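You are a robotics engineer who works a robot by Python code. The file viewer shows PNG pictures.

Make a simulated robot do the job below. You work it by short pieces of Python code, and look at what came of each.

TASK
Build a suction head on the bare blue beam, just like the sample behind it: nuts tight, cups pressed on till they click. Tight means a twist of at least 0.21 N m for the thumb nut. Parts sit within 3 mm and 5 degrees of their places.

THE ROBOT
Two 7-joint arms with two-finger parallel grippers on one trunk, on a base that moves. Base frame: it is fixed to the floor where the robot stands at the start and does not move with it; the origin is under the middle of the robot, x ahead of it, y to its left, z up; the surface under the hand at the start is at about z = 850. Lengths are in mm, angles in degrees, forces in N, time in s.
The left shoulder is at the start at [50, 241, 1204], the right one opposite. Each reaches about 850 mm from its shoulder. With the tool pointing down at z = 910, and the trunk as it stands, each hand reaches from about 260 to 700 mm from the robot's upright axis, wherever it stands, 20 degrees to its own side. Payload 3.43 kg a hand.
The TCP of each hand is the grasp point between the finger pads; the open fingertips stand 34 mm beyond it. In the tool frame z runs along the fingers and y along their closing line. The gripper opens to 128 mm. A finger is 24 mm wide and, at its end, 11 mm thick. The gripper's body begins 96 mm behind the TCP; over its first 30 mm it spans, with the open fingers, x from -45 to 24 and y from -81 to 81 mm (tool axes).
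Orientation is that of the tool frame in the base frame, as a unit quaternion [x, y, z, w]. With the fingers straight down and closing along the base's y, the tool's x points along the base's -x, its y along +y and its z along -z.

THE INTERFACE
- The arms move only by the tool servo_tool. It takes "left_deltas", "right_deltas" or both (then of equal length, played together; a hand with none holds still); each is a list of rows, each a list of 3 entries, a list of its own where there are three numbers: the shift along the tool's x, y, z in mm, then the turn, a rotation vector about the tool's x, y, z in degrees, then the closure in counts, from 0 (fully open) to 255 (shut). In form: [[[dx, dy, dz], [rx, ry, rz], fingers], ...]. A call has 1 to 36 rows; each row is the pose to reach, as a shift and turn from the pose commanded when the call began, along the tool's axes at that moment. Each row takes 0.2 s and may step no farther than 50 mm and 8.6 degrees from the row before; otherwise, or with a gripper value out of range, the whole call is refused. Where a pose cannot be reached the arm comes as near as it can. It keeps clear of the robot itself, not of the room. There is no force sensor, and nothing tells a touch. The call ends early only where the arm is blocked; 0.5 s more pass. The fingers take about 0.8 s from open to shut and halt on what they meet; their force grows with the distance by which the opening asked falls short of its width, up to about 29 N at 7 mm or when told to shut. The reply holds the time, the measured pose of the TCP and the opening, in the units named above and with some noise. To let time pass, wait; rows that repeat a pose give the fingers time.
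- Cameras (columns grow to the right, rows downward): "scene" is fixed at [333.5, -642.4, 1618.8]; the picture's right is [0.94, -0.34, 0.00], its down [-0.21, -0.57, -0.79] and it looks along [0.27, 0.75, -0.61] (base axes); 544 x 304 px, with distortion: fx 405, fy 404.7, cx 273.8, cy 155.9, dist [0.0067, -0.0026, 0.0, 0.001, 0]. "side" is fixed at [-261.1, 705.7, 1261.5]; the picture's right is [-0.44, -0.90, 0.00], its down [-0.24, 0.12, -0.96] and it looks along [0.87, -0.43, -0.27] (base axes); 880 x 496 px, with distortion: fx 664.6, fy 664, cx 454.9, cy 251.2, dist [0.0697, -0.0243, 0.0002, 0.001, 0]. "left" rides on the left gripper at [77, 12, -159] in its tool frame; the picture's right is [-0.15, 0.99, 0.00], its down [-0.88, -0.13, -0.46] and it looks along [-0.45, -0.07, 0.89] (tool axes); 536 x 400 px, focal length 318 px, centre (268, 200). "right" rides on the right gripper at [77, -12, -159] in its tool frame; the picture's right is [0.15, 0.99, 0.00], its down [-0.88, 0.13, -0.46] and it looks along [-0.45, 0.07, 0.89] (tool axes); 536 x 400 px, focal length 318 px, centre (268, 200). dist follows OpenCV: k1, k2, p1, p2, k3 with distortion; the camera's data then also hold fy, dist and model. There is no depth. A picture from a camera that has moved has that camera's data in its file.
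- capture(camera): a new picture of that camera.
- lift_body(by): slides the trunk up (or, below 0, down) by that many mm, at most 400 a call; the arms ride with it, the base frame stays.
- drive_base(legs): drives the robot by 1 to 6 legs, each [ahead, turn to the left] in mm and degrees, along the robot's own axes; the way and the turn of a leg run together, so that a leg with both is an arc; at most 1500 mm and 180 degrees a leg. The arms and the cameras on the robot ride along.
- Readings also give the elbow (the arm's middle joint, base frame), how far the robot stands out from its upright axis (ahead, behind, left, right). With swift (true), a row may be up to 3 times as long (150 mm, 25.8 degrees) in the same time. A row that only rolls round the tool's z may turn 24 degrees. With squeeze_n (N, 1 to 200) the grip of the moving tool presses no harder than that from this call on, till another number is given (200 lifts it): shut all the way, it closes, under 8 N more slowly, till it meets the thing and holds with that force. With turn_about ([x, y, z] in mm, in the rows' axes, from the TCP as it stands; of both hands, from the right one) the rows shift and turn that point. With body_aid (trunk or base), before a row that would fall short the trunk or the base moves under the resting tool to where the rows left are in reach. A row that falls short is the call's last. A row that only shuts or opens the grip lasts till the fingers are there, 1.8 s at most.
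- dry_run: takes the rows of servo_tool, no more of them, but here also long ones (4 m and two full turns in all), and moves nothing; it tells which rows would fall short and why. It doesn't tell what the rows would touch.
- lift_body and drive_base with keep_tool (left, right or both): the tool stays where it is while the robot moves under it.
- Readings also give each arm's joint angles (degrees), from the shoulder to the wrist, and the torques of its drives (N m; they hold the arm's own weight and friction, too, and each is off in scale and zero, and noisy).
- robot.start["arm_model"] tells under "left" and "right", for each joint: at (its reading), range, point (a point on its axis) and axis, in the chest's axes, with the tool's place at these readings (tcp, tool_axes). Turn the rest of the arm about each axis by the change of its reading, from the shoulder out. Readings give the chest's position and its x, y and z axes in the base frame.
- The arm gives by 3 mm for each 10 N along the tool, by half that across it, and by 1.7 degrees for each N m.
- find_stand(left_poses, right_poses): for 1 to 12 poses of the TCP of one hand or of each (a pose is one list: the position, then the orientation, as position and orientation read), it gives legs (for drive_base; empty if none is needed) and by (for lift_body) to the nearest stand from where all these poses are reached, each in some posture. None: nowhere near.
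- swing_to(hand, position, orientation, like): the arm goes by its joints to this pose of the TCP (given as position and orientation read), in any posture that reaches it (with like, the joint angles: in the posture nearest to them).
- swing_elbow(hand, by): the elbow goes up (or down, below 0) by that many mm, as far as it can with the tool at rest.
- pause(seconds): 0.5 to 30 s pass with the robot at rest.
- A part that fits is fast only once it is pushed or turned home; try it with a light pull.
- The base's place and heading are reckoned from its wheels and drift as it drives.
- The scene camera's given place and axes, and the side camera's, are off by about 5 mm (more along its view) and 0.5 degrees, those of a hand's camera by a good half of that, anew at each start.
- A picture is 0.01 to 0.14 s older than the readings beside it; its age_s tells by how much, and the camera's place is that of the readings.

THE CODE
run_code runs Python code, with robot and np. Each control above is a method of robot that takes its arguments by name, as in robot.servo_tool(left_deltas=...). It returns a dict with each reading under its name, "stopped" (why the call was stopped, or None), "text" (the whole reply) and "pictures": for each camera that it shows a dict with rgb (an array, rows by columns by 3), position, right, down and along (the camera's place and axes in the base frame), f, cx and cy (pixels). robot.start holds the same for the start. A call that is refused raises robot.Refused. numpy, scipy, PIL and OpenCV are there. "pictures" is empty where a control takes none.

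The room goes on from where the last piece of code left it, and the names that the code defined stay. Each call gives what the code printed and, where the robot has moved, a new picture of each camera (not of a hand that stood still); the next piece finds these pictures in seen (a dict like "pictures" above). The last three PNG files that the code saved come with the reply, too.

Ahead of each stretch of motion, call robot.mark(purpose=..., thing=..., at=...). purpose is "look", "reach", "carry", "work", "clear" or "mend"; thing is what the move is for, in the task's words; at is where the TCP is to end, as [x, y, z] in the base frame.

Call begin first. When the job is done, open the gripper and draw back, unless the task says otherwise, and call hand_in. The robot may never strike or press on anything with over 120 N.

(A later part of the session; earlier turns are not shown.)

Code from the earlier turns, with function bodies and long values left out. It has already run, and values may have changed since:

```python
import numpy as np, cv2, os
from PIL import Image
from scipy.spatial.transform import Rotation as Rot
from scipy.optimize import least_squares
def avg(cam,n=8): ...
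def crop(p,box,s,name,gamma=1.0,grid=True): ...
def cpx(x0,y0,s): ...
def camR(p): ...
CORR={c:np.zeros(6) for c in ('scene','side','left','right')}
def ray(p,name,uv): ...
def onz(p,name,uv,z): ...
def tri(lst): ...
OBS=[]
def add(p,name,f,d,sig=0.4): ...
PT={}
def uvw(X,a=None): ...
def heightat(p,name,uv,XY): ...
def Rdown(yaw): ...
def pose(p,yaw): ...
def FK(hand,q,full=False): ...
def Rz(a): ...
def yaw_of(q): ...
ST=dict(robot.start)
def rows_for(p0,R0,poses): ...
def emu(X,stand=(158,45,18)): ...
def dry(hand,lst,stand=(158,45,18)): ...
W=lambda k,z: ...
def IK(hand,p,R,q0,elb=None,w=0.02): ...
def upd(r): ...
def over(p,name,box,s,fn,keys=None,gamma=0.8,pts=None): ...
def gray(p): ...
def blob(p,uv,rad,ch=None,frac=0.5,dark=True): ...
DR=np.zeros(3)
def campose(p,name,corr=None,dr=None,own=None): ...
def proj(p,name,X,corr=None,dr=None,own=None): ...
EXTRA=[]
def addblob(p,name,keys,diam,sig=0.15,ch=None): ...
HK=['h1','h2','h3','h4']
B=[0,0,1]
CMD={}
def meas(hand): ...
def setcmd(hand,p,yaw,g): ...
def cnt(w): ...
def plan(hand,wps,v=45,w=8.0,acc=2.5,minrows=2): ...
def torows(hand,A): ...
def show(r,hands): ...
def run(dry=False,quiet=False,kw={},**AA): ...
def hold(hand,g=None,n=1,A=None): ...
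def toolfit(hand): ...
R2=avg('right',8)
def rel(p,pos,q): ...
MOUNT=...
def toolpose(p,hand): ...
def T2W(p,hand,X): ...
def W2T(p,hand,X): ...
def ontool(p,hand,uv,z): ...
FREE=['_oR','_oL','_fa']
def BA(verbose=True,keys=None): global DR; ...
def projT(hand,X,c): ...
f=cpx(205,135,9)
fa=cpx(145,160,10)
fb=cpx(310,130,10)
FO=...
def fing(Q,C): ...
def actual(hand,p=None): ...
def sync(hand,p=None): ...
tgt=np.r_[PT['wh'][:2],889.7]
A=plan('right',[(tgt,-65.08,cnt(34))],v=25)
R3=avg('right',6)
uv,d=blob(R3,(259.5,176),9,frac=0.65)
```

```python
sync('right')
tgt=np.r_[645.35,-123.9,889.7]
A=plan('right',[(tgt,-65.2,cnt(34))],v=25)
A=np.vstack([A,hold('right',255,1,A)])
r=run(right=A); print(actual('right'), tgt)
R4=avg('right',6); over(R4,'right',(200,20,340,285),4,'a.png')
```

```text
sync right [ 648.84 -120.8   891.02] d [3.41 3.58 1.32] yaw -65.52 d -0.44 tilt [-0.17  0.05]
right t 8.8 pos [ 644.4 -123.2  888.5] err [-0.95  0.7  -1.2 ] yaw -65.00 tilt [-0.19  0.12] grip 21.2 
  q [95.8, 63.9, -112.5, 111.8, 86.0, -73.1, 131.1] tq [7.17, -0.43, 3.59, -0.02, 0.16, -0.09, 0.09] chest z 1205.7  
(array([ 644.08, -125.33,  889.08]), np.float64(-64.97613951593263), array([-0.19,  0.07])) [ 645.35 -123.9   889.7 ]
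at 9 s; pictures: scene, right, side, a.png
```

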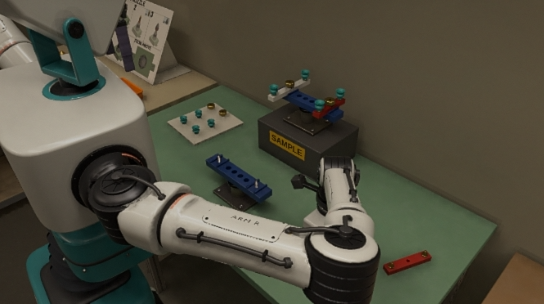

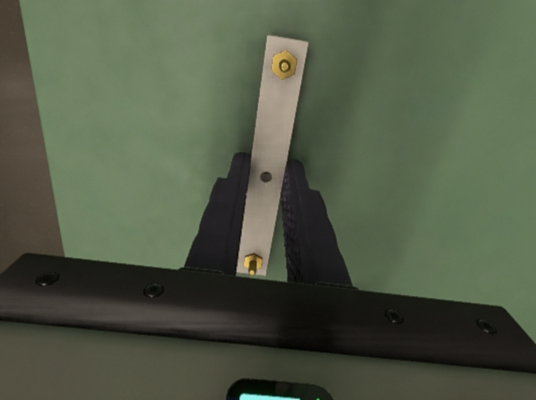

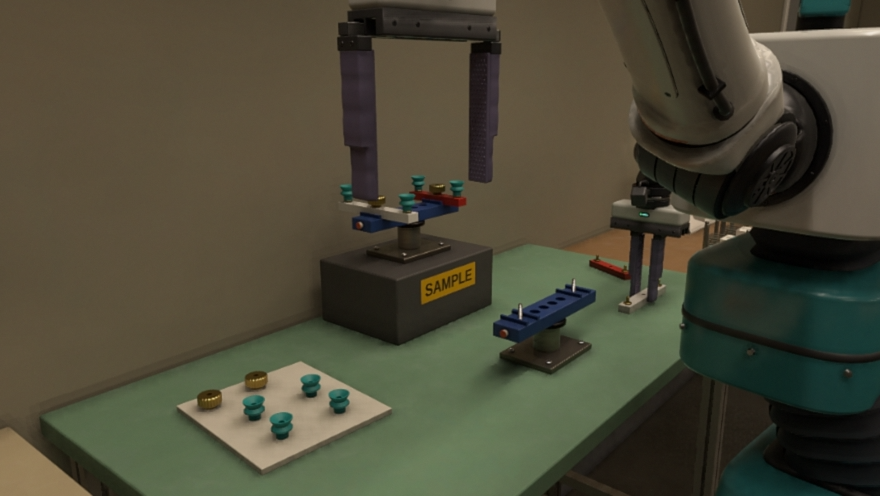

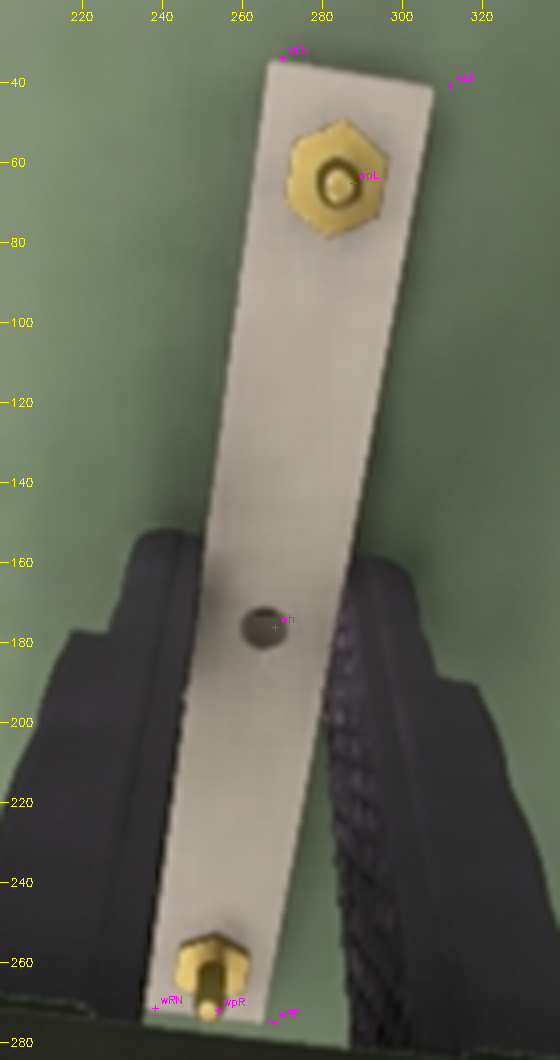

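```python
uv,d=blob(R4,(265.5,176.5),9,frac=0.65); a=actual('right',R4); zt=a[0][2]-861.7
hT=ontool(R4,'right',uv,zt+PT['_oR'][2])-PT['_oR']; print('hole in tool',hT, d)
f=cpx(200,20,4); print([ontool(R4,'right',f(*c),zt+PT['_oR'][2])-PT['_oR'] for c in [(268,60),(434,88),(143,1022),(262,1022)]])
BA(keys=HK+['sLt','sRt','sLb','sRb','n1','n2','c1'])
H=np.array([PT[k] for k in HK]); ctr=H.mean(0); ax=(H[0]-H[3])/np.linalg.norm(H[0]-H[3]); byaw=np.degrees(np.arctan2(ax[1],ax[0]))-90
print(ctr,byaw,ctr+75*ax,ctr-75*ax)
sync('right')
sL=ctr+75*ax
tgt=np.r_[sL[:2]-Rdown(byaw).apply(hT)[:2],997]
p0=CMD['right']['p']
A=plan('right',[(p0+[-1,2,40],-65,None),(np.r_[612,-50,1005],-45,None),(np.r_[520,175,1022],14,None),(tgt+[1,-2,6],byaw,None),(tgt,byaw,None)],v=42,w=8)
print(A); r=run(dry=True,right=A)
```

```text
hole in tool [-0.23 -0.26 27.38] 11.645595986559954
[array([ 80.12, -11.05,  27.38]), array([80.03, 11.23, 27.38]), array([-83.71, -11.55,  27.38]), array([-80.5 ,  10.82,  27.38])]
{'scene': array([-0.  ,  0.7 ,  2.65, -0.05, -0.24,  0.39]), 'side': array([-2.28, -0.81,  1.81,  0.22, -0.08, -0.18]), 'left': array([-1.55, -1.61, -1.95, -0.01, -0.03,  0.13]), 'right': array([ 1.58, -0.79, -3.23, -0.11,  0.03,  0.13])} [ 0.26 -0.79 -0.03] cost 42.5 415
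h1 [506.84 202.67 926.09] [('si', 0.2), ('sc', 0.3), ('ri', 0.1), ('le', 0.1), ('le', 0.1)]
h2 [517.05 180.83 926.08] [('si', 0.2), ('sc', 0.3), ('ri', 0.1), ('le', 0.1), ('le', 0.0), ('ri', 0.1)]
h3 [527.17 158.98 926.09] [('si', 0.1), ('sc', 0.2), ('ri', 0.0), ('le', 0.0), ('le', 0.0), ('ri', 0.0)]
h4 [537.31 137.13 926.07] [('si', 0.1), ('sc', 0.2), ('ri', 0.1), ('le', 0.1), ('le', 0.0), ('ri', 0.1)]
sLt [490.24 237.82 949.19] [('si', 0.1), ('sc', 0.3), ('le', 0.4), ('ri', 0.1), ('le', 0.5)]
sRt [553.46 101.63 949.21] [('si', 0.2), ('sc', 0.4), ('ri', 0.4), ('ri', 0.1), ('le', 0.3)]
sLb [489.32 237.88 925.89] [('si', 0.1), ('sc', 0.4), ('le', 0.2)]
sRb [552.86 101.34 926.52] [('si', 0.2), ('sc', 0.2), ('ri', 0.2)]
n1 [555.12 646.42 872.94] [('sc', 0.1), ('si', 0.2), ('le', 0.0), ('ri', 0.1)]
n2 [584.04 585.68 872.93] [('sc', 0.1), ('si', 0.1), ('ri', 0.2), ('le', 0.2), ('le', 0.1)]
c1 [471.8  506.38 874.74] [('si', 0.3), ('ri', 0.2), ('le', 0.1), ('le', 0.1), ('ri', 0.1)]
[522.09 169.9  926.08] 24.938164698789592 [490.47 237.91 926.1 ] [553.72 101.9  926.06]
sync right [ 644.08 -125.32  889.1 ] d [-1.27 -1.42 -0.6 ] yaw -64.98 d 0.22 tilt [-0.19  0.07]
[[ 644.04 -125.23  897.21  -64.99  255.  ]
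 [ 643.42 -123.99  921.5   -65.    255.  ]
 [ 637.61 -110.71  958.6   -61.9   255.  ]
 [ 626.53  -84.57  986.38  -54.61  255.  ]
 [ 614.9   -56.92 1003.11  -46.88  255.  ]
 [ 603.17  -28.59 1008.43  -39.16  255.  ]
 [ 592.05   -1.03 1012.22  -31.43  255.  ]
 [ 581.22   26.26 1015.29  -23.71  255.  ]
 [ 570.31   53.81 1017.74  -15.98  255.  ]
 [ 558.99   82.17 1019.62   -8.26  255.  ]
 [ 546.87  111.96 1020.96   -0.53  255.  ]
 [ 533.46  143.99 1021.76    7.19  255.  ]
 [ 518.03  179.4  1021.88   14.92  255.  ]
 [ 501.13  215.48 1014.84   22.14  255.  ]
 [ 491.68  234.99 1004.18   24.91  255.  ]
 [ 490.15  238.05  997.     24.94  255.  ]]
16 rows every row is in reach
at 9 s; pictures: scene, side
```

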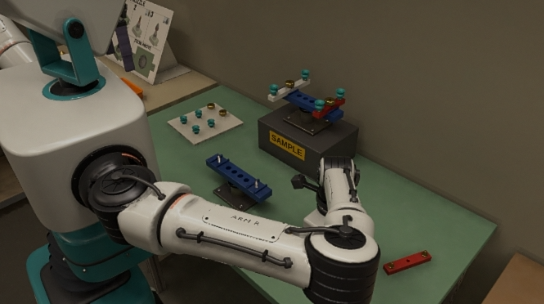

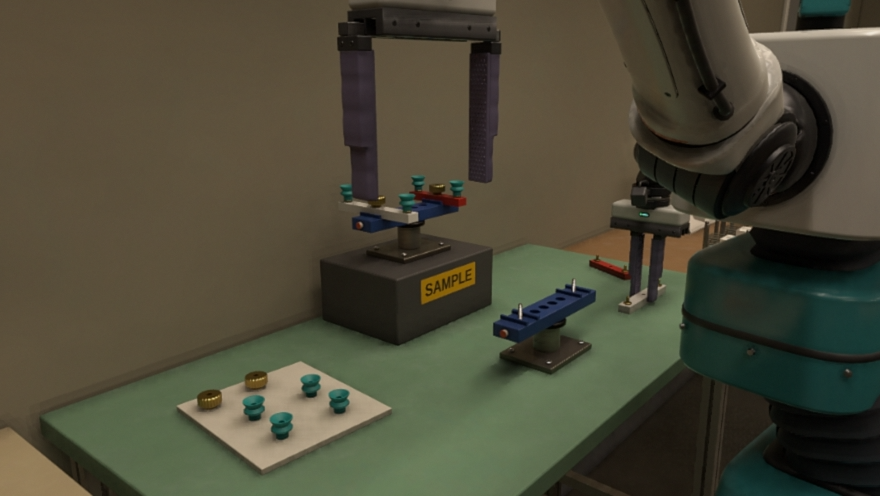

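```python
robot.mark(purpose='carry',thing='white bar',at=[490,238,965.5])
r=run(right=A); print(actual('right'),tgt)
R5=avg('right',8); over(R5,'right',(60,20,400,285),3,'a.png')
D5=avg('side',6); over(D5,'side',(470,230,620,350),8,'b.png',keys=['sLt','sRt'])
```

```text
right t 12.4 pos [ 488.9  237.7 1000. ] err [-1.25 -0.35  3.  ] yaw 24.82 tilt [ 0.25 -0.06] grip 0.0 
  q [101.4, -0.6, -96.2, 90.4, 101.3, -83.8, 83.2] tq [9.06, 0.75, 4.19, -0.93, 0.07, 0.08, 0.15] chest z 1205.3  
(array([490.49, 236.87, 999.65]), np.float64(24.871475014067183), array([ 0.12, -0.03])) [490.15 238.05 997.  ]
at 12 s; pictures: scene, right, side, a.png, b.png
```

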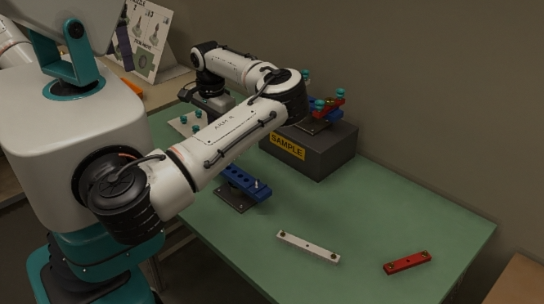

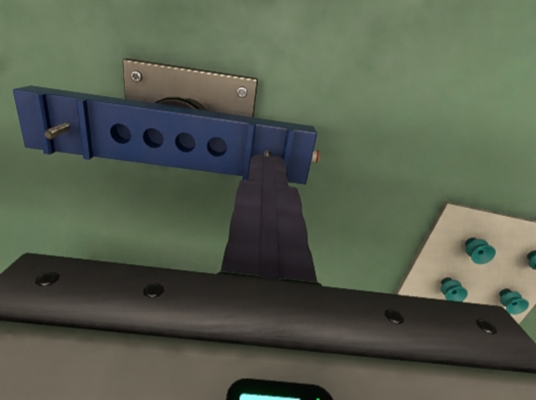

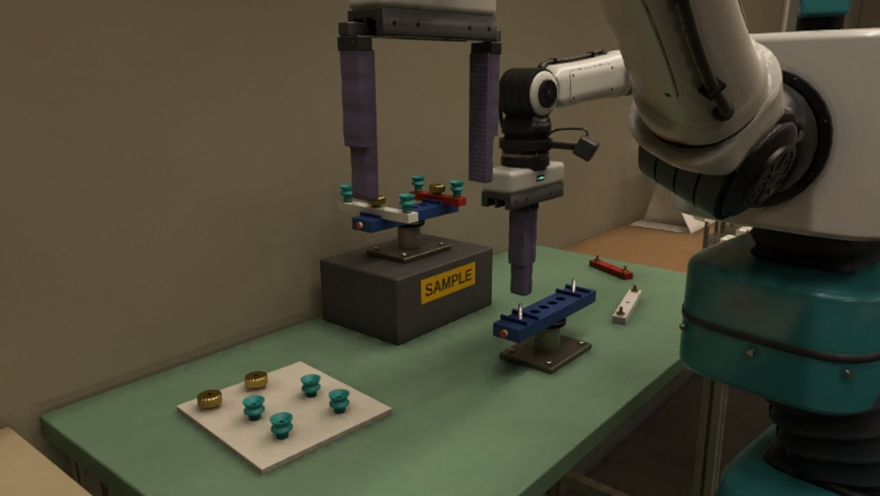

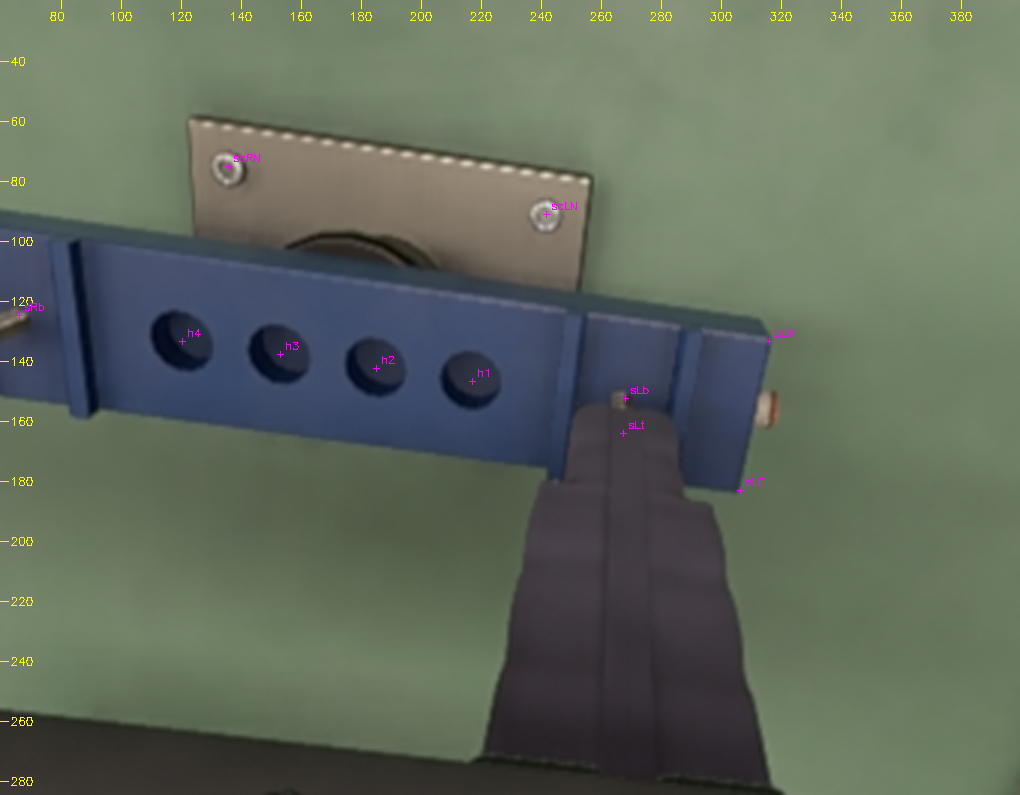

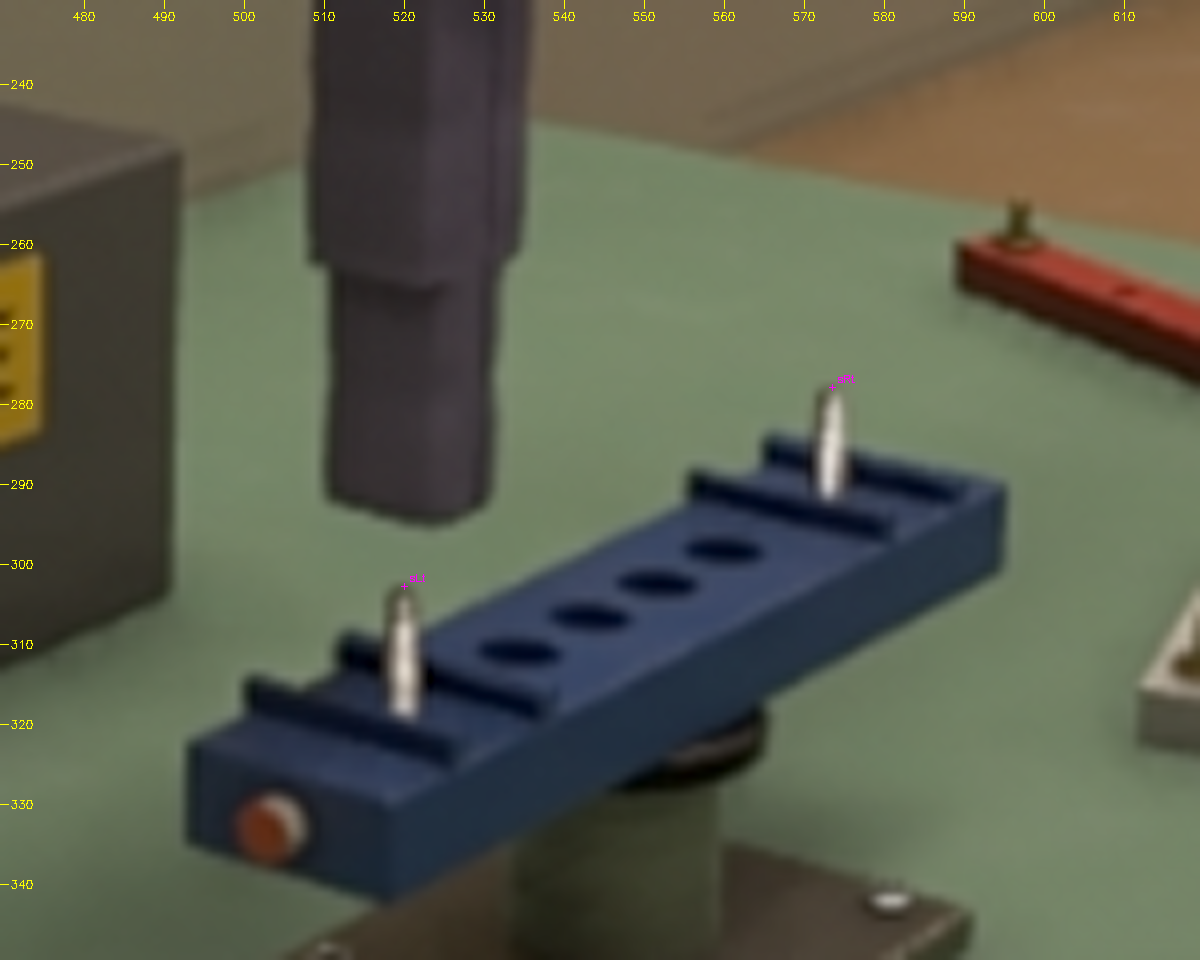

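```python
addblob(R5,'right',HK,14.5,ch=B)
add(R5,'right',cpx(60,20,3),dict(scRN=(227,168),scLN=(545,215)),0.3)
C5=avg('scene',8)
a=crop(C5,(268,220,348,275),12,None,0.7); b=crop(D5,(590,275,670,335),12,None,0.7)
Image.fromarray(np.vstack([a,b])).save('a.png')
tips={f'f{i}':T2W(R5,'right',[x,y,34]) for i,(x,y) in enumerate([(11.5,0),(11.5,11),(-11.5,11),(11.5,-11)])}
over(D5,'side',(495,255,555,325),12,'b.png',keys=['sLt'],pts=tips)
crop(R5,(5,75,335,195),4,'c.png',0.7)
```

```text
right h1 [-0.89  0.01] 14.5
right h2 [-0.84 -0.1 ] 14.6
right h3 [-0.73 -0.06] 14.7
right h4 [-0.64 -0.  ] 14.7
at 12 s; pictures: a.png, b.png, c.png
```

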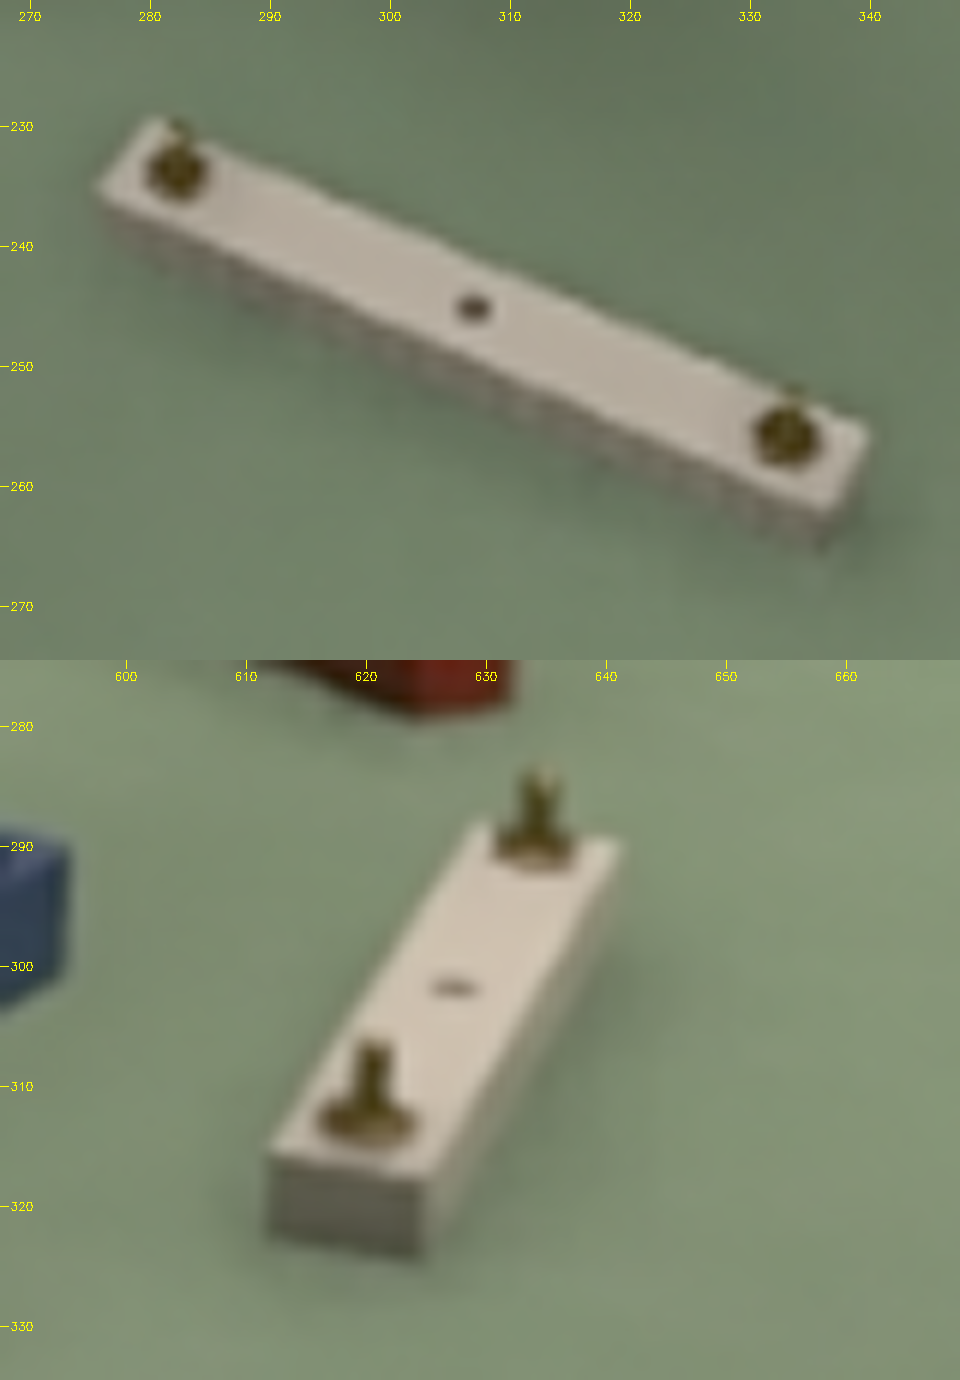

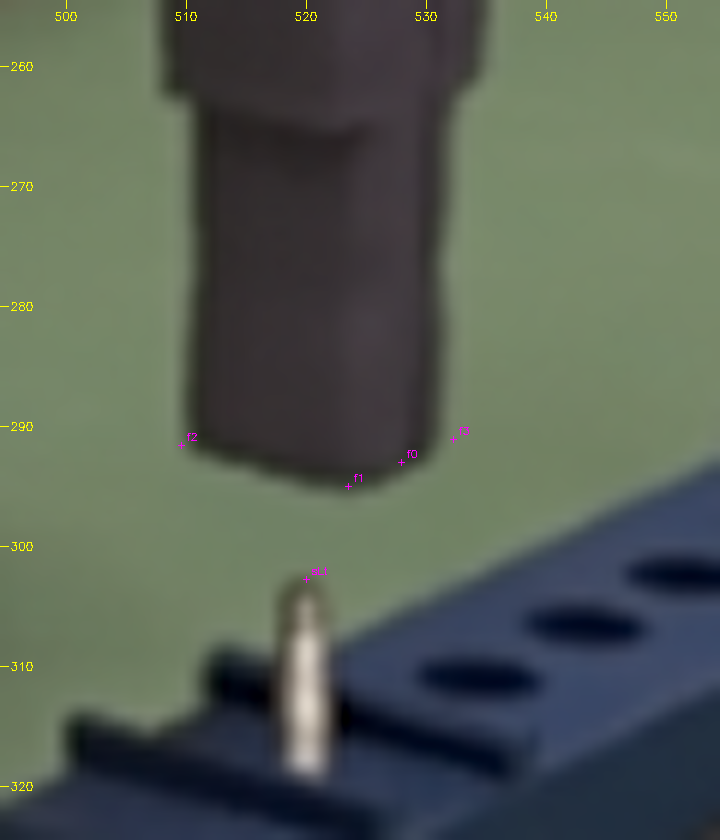

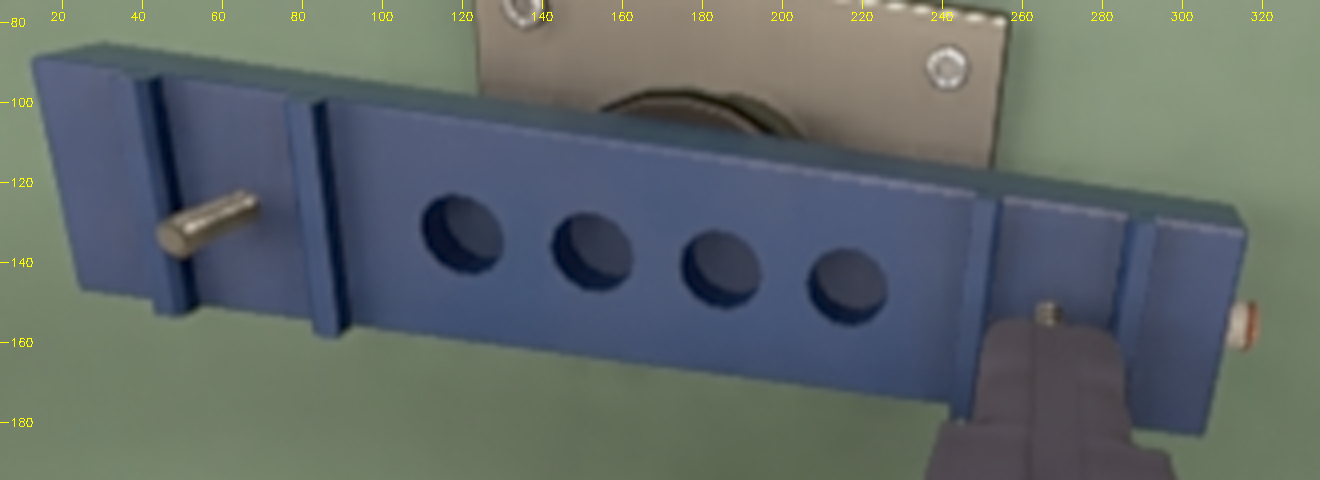

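```python
add(R5,'right',cpx(5,75,4),dict(sRt=(174,238)),0.3)
BA(keys=HK+['sLt','sRt','wh','rh']); print(R5['own'])
def beam():
    global ctr,ax,byaw,sL,sR,ZB
    H=np.array([PT[k] for k in HK]); ctr=H.mean(0); ax=(3*(H[0]-H[3])+(H[1]-H[2])); ax[2]=0; ax/=np.linalg.norm(ax); byaw=np.degrees(np.arctan2(ax[1],ax[0]))-90
    sL=ctr+75*ax; sR=ctr-75*ax; ZB=ctr[2]; print('beam',ctr,byaw,sL,sR,'pitch',np.linalg.norm(H[0]-H[3])/3)
beam()
f=cpx(5,75,4)
for nm,c,z in [('ribL in base R',(1000,200),0),('ribL out base',(1128,216),0),('rib R1 foot',(163,80),0),('rib R2 foot',(290,98),0),('bLN',(1245,232),0),('bRN',(32,60),0),('bLF',(1203,434),0),('bRF',(81,289),0)]:
    print(nm,Rz(-byaw).apply(onz(R5,'right',f(*c),ZB+z)-ctr))
fs=cpx(268,220,12); fd=cpx(590,275,12)
w=tri([(C5,'scene',fs(473,307)),(D5,'side',fd(454,988-660))]); print(w)
zt=PT['wh'][2]
cs=[onz(C5,'scene',fs(*c),zt) for c in [(94,186),(153,115),(871,429),(830,512)]]; print(np.array(cs),np.mean(cs,0))
d=(cs[2]+cs[3]-cs[0]-cs[1]); wy=np.degrees(np.arctan2(d[1],d[0])); print(wy)
w2=onz(C5,'scene',fs(473,307),zt); print(w2)
tgt=np.r_[(w[:2]+w2[:2])/2,915]
p0=CMD['right']['p']
A=plan('right',[(np.r_[520,170,1015],12,cnt(15)),(np.r_[592,-10,1000],-32,cnt(40)),(tgt+[-1,3,25],wy,cnt(42)),(tgt,wy,cnt(42))],v=42,w=8)
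print(A)
robot.mark(purpose='mend',thing='white bar',at=[float(tgt[0]),float(tgt[1]),885]); r=run(right=A); print(actual('right'),tgt)
R6=avg('right',6); crop(R6,(200,10,340,285),4,'a.png')
```

```text
{'scene': array([ 0.11,  0.72,  2.43, -0.06, -0.23,  0.39]), 'side': array([-2.83, -0.16,  1.66,  0.23, -0.07, -0.19]), 'left': array([-1.64, -1.58, -1.56, -0.01, -0.01,  0.12]), 'right': array([ 1.91, -0.61, -3.02, -0.09, -0.  ,  0.13])} [ 0.32 -0.9  -0.03] cost 46.7 435
h1 [507.24 202.67 925.49] [('si', 0.2), ('sc', 0.3), ('ri', 0.1), ('le', 0.1), ('le', 0.0), ('ri', 0.0)]
h2 [517.41 180.79 925.48] [('si', 0.2), ('sc', 0.3), ('ri', 0.1), ('le', 0.1), ('le', 0.0), ('ri', 0.1), ('ri', 0.1)]
h3 [527.53 158.96 925.49] [('si', 0.2), ('sc', 0.2), ('ri', 0.1), ('le', 0.0), ('le', 0.0), ('ri', 0.1), ('ri', 0.0)]
h4 [537.7  137.11 925.47] [('si', 0.1), ('sc', 0.2), ('ri', 0.1), ('le', 0.1), ('le', 0.0), ('ri', 0.1), ('ri', 0.0)]
sLt [490.58 237.89 948.63] [('si', 0.1), ('sc', 0.3), ('le', 0.4), ('ri', 0.1), ('le', 0.5)]
sRt [553.81 101.91 948.21] [('si', 0.5), ('sc', 0.3), ('ri', 0.5), ('ri', 0.2), ('le', 0.6), ('ri', 0.3)]
wh [ 645.9  -124.63  860.9 ] [('si', 0.2), ('sc', 0.2), ('ri', 0.1), ('ri', 0.0), ('ri', 0.1)]
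rh [ 819.64 -190.39  860.85] [('si', 0.1), ('sc', 0.2)]
[ 0.27  0.04 -0.13  0.01  0.02  0.  ]
beam [522.47 169.88 925.48] 24.915770420424792 [490.87 237.9  925.48] [554.07 101.86 925.48] pitch 24.09630549672623
ribL in base R [-21.02  63.15   0.  ]
ribL out base [-21.47  87.14   0.  ]
rib R1 foot [-20.92 -86.58   0.  ]
rib R2 foot [-20.98 -64.67   0.  ]
bLN [-21.63 109.36   0.  ]
bRN [ -21.12 -108.85    0.  ]
bLF [ 20.23 109.72   0.  ]
bRF [  21.14 -108.83    0.  ]
[622.36 -69.63 861.16]
[[ 563.04  -13.49  860.9 ]
 [ 581.18    0.27  860.9 ]
 [ 682.18 -123.95  860.9 ]
 [ 665.71 -138.77  860.9 ]] [623.03 -68.98 860.9 ]
-50.77604420936908
[622.48 -69.41 860.9 ]
[[ 493.41  230.77  999.52   23.63  251.54]
 [ 503.12  208.93 1007.16   19.65  241.28]
 [ 519.41  171.39 1014.99   12.29  225.61]
 [ 534.38  134.56 1014.51    4.33  212.9 ]
 [ 547.88   99.56 1013.03   -3.64  201.32]
 [ 560.5    66.35 1010.61  -11.6   191.24]
 [ 572.73   34.96 1007.25  -19.57  183.07]
 [ 584.97    5.54 1002.91  -27.53  177.29]
 [ 597.41  -20.99  995.96  -35.5   174.32]
 [ 609.3   -43.35  978.9   -43.47  172.6 ]
 [ 620.4   -64.16  947.79  -50.43  171.38]
 [ 622.3   -69.03  923.35  -50.78  171.33]
 [ 622.42  -69.52  915.    -50.78  171.33]]
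right t 15.4 pos [622.3 -68.4 914.7] err [-0.12  1.12 -0.3 ] yaw -50.82 tilt [ 0.05 -0.15] grip 42.0 
  q [98.1, 56.3, -110.2, 115.5, 88.1, -76.1, 127.5] tq [7.61, -0.57, 3.62, -0.14, 0.03, 0.1, 0.03] chest z 1202.2  
(array([622.82, -68.95, 914.54]), np.float64(-50.8018842958469), array([ 0.02, -0.23])) [622.42 -69.52 915.  ]
at 15 s; pictures: scene, right, side, a.png
```

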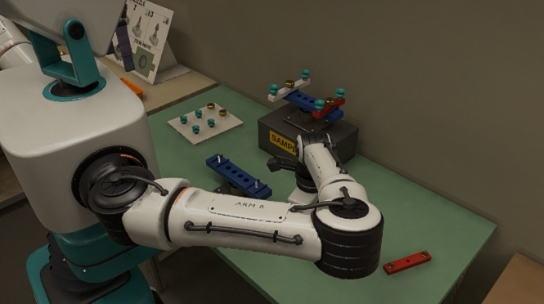

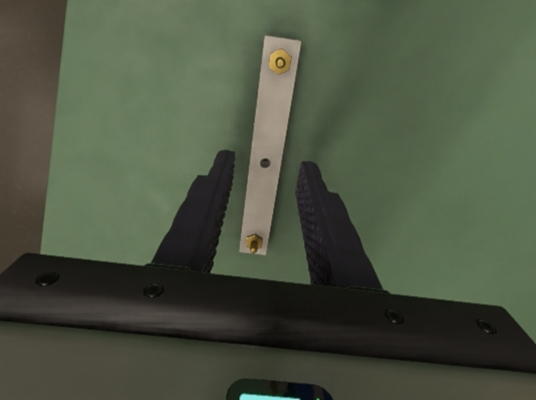

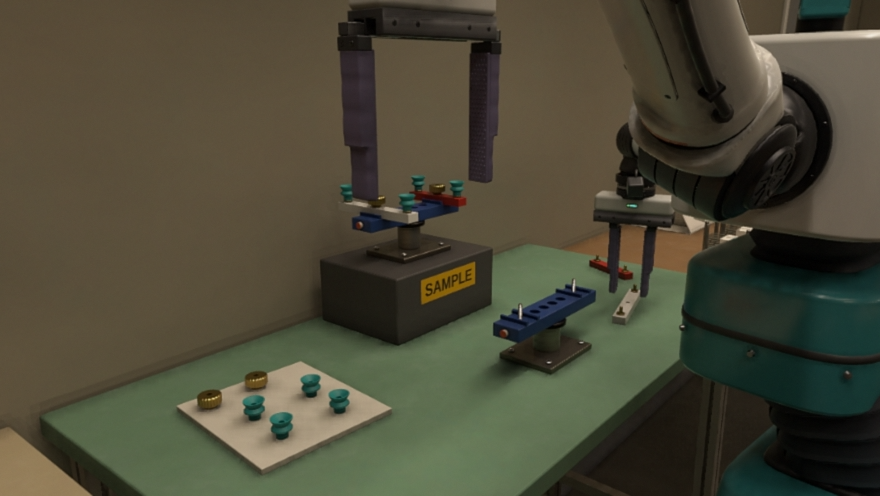

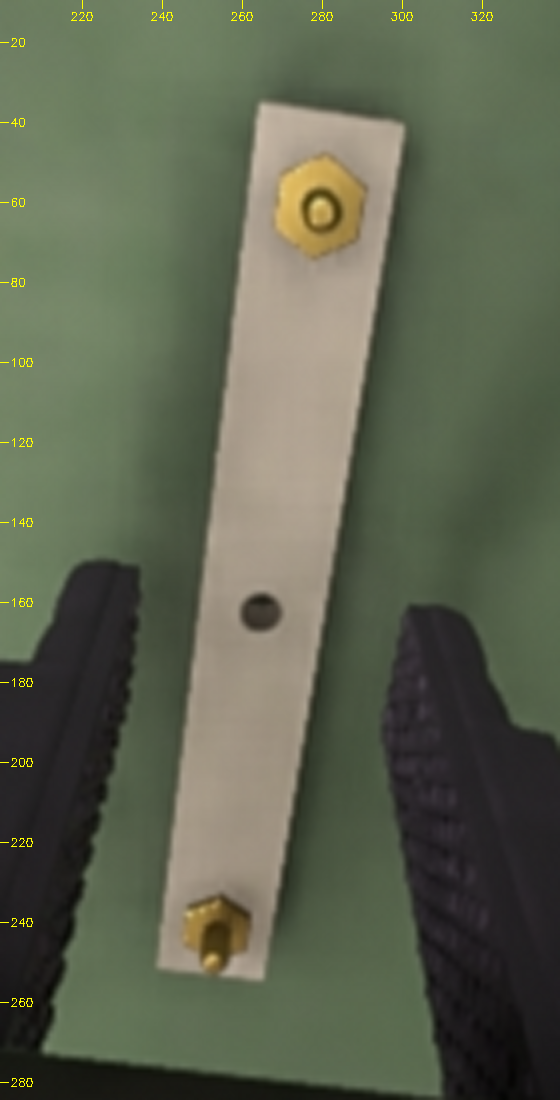

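```python
f=cpx(200,10,4); zt=PT['wh'][2]
cs=np.array([onz(R6,'right',f(*c),zt) for c in [(258,101),(405,124),(264,981),(157,967)]]); d=cs[2]+cs[3]-cs[0]-cs[1]; wy=np.degrees(np.arctan2(d[1],d[0]))
uv,dd=blob(R6,f(261,612),8,frac=0.65); w=onz(R6,'right',uv,zt); print(w,cs.mean(0),wy,np.linalg.norm(d)/2)
tgt=np.r_[w[:2],884.3]
A=plan('right',[(tgt,wy,cnt(34))],v=18)
A=np.vstack([A,hold('right',255,1,A)])
r=run(right=A); print(actual('right'),tgt)
R7=avg('right',6); crop(R7,(200,10,340,285),4,'a.png')
D7=avg('side',6); crop(D7,(590,260,670,335),10,'b.png',0.7)
```

```text
[622.63 -70.12 860.9 ] [622.68 -70.04 860.9 ] -50.31667098075849 160.84279952337357
right t 17.3 pos [622.1 -70.5 884.8] err [-0.53 -0.38  0.5 ] yaw -50.21 tilt [ 0.11 -0.3 ] grip 21.4 
  q [96.2, 55.4, -113.4, 114.4, 85.5, -72.1, 127.3] tq [7.67, -0.71, 3.59, 0.05, 0.11, -0.15, 0.15] chest z 1202.8  
(array([621.51, -69.89, 882.89]), np.float64(-50.12782689275098), array([-0.13, -0.24])) [622.63 -70.12 884.3 ]
at 17 s; pictures: scene, right, side, a.png, b.png
```

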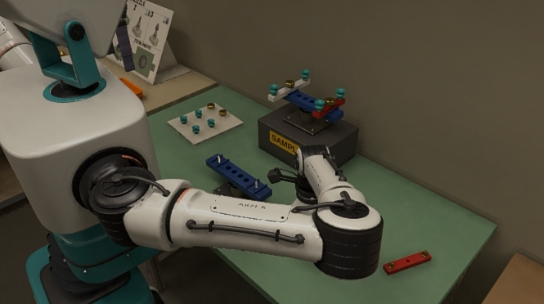

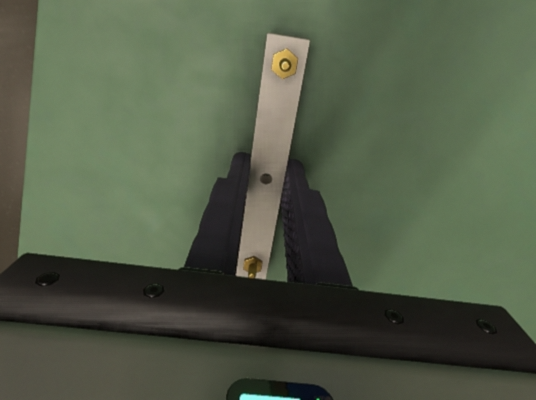

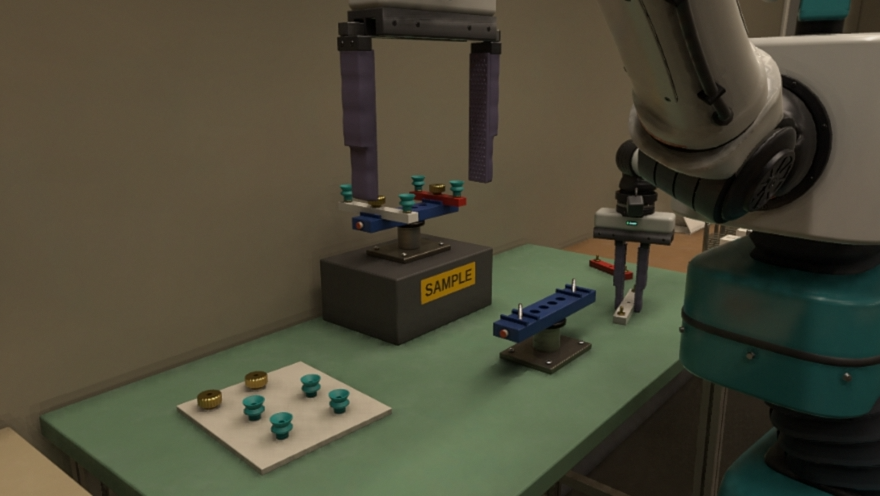

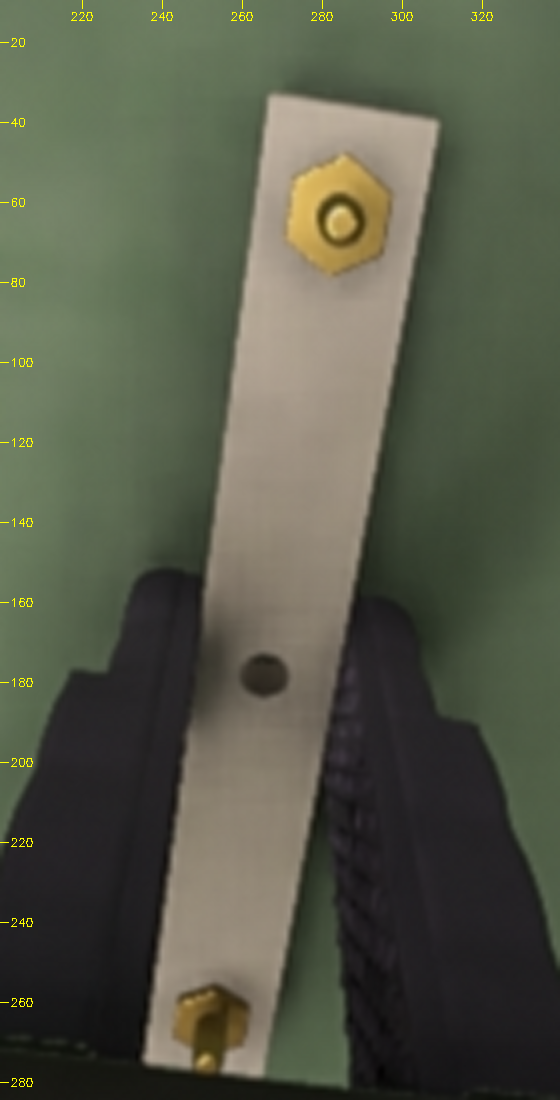

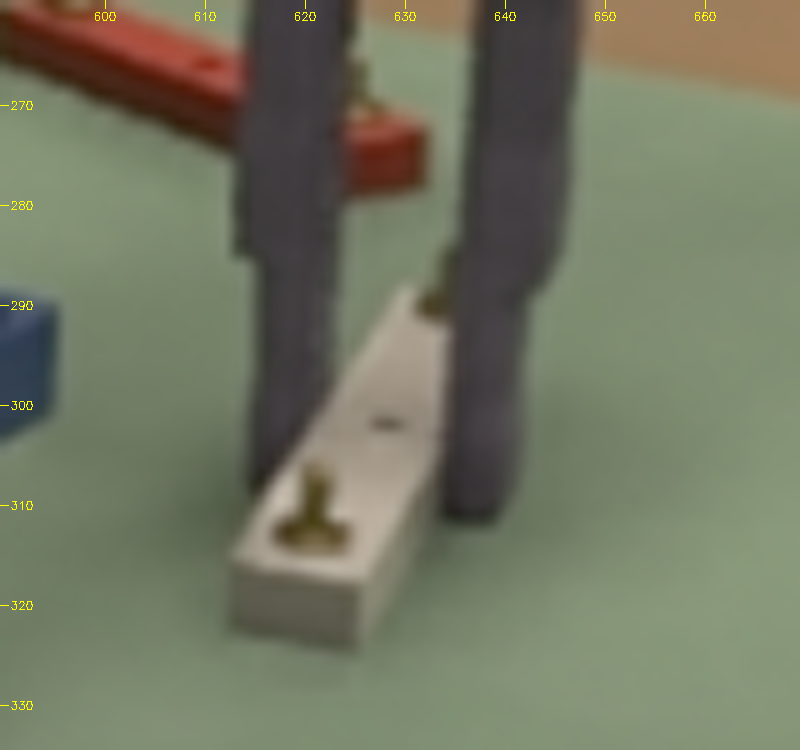

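```python
def shift(p,q,box):
    x0,y0,x1,y1=box; a=gray(p)[y0:y1,x0:x1].astype(np.float32); b=gray(q)[y0:y1,x0:x1].astype(np.float32)
    M=np.eye(2,3,dtype=np.float32)
    try: cc,M=cv2.findTransformECC(a,b,M,cv2.MOTION_TRANSLATION,(3,100,1e-5),None,1)
    except Exception as e: return None
    return M[:,2],round(cc,3)
robot.mark(purpose='carry',thing='white bar',at=[490,238,965.5])
p0=CMD['right']['p']
A=plan('right',[(p0+[0,0,45],CMD['right']['yaw'],None)],v=16)
r=run(right=A)
R8=avg('right',6); crop(R8,(200,10,340,285),4,'a.png')
for b in [(272,48,298,80),(256,168,277,189),(243,252,262,276)]: print(shift(R7,R8,b))
```

```text
right t 19.0 pos [623.6 -70.5 929.7] err [ 0.97 -0.38  0.4 ] yaw -50.21 tilt [ 0.11 -0.3 ] grip 21.4 
  q [100.7, 56.9, -109.8, 115.7, 90.5, -77.9, 126.1] tq [8.25, -0.22, 4.11, -0.19, 0.21, -0.1, 0.03] chest z 1202.8  
(array([-0.04, -0.02], dtype=float32), 0.995)
(array([-0.07,  0.13], dtype=float32), 0.982)
(array([-0.02,  0.04], dtype=float32), 0.998)
at 19 s; pictures: scene, right, side, a.png
```

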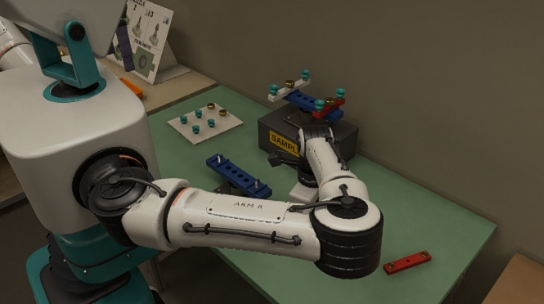

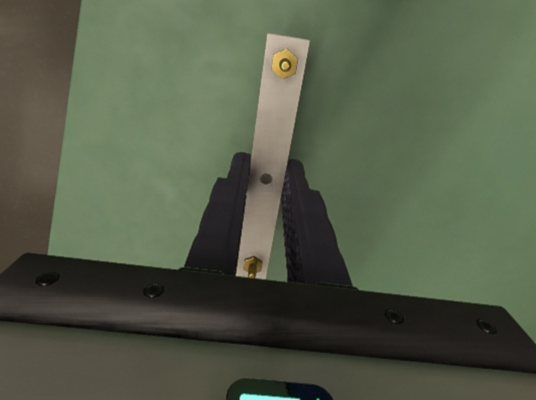

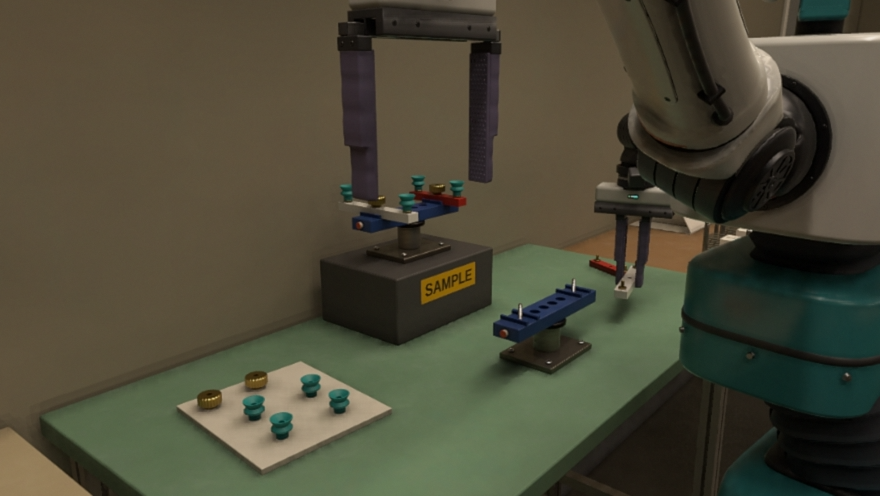

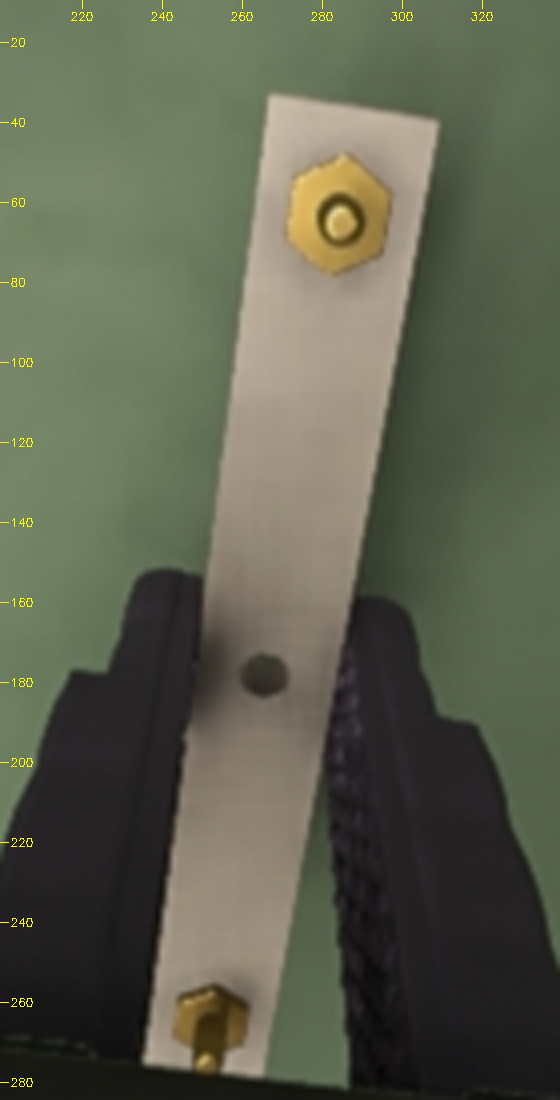

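```python
def inT(hand,uv,z):
    t0,R0=MOUNT[hand]; c=CORR[hand]; t=t0+R0@c[:3]-PT['_o'+hand[0].upper()]; R=R0@Rot.from_rotvec(np.radians(c[3:6])).as_matrix()
    d=R@np.array([(uv[0]-268)/317.9,(uv[1]-200)/317.9,1]); return t+d*(z-t[2])/d[2]
uv,d=blob(R8,(265.5,178.3),9,frac=0.65); f=cpx(200,10,4)
for z in (22.4,23.4,24.4):
    hT=inT('right',uv,z); e=(inT('right',f(269,93),z)+inT('right',f(441,121),z))/2; print(z,hT,e,np.linalg.norm(e-hT))
hT=inT('right',uv,23.4)
tgt=np.r_[sL[:2]-Rdown(byaw).apply(hT)[:2],991]
p0=CMD['right']['p']
A=plan('right',[(np.r_[604,-28,995],-40,None),(np.r_[525,165,1012],13,None),(tgt+[1,-2,6],byaw,None),(tgt,byaw,None)],v=34,w=7,acc=3)
print(A); r=run(right=A); print(actual('right'),tgt)
R9=avg('right',8); over(R9,'right',(60,20,400,285),3,'a.png')
for b in [(272,48,298,80),(256,168,277,189),(243,252,262,276)]: print(shift(R8,R9,b))
D9=avg('side',6); over(D9,'side',(470,230,620,350),8,'b.png',keys=['sLt','sRt'])
```

```text
22.4 [ 0.66 -1.22 22.4 ] [80.79  0.23 22.4 ] 80.14942369700435
23.4 [ 0.23 -1.17 23.4 ] [80.8   0.29 23.4 ] 80.58690822367647
24.4 [-0.2  -1.12 24.4 ] [80.81  0.35 24.4 ] 81.02439275034862
[[ 621.6   -67.84  934.19  -49.78  255.  ]
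 [ 618.55  -61.1   948.93  -48.18  255.  ]
 [ 613.18  -49.04  973.03  -45.26  255.  ]
 [ 603.94  -27.85  995.04  -39.96  255.  ]
 [ 593.51   -2.99 1000.15  -33.17  255.  ]
 [ 584.2    20.02 1003.72  -26.38  255.  ]
 [ 575.24   42.5  1006.39  -19.59  255.  ]
 [ 566.26   65.12 1008.44  -12.8   255.  ]
 [ 556.93   88.46 1009.99   -6.01  255.  ]
 [ 546.9   113.15 1011.11    0.78  255.  ]
 [ 535.64  140.24 1011.8     7.57  255.  ]
 [ 522.68  170.26 1011.92   14.06  255.  ]
 [ 509.05  200.15 1009.21   19.74  255.  ]
 [ 497.64  224.49 1003.63   23.71  255.  ]
 [ 491.34  237.56  996.23   24.92  255.  ]
 [ 490.59  239.06  991.     24.92  255.  ]]
right t 22.5 pos [489.9 240.8 993.1] err [-0.69  1.74  2.1 ] yaw 24.96 tilt [0.2  0.16] grip 21.4 
  q [100.9, -0.9, -96.6, 90.2, 100.7, -83.3, 83.1] tq [9.11, 0.89, 4.3, -1.15, 0.12, 0.08, 0.11] chest z 1203.3  
(array([489.77, 240.47, 992.22]), np.float64(24.892049296222925), array([ 0.13, -0.05])) [490.59 239.06 991.  ]
(array([ 0.12, -0.01], dtype=float32), 0.684)
(array([ 0.12, -0.17], dtype=float32), 0.785)
(array([-0.43, -0.24], dtype=float32), 0.703)
at 22 s; pictures: scene, right, side, a.png, b.png
```

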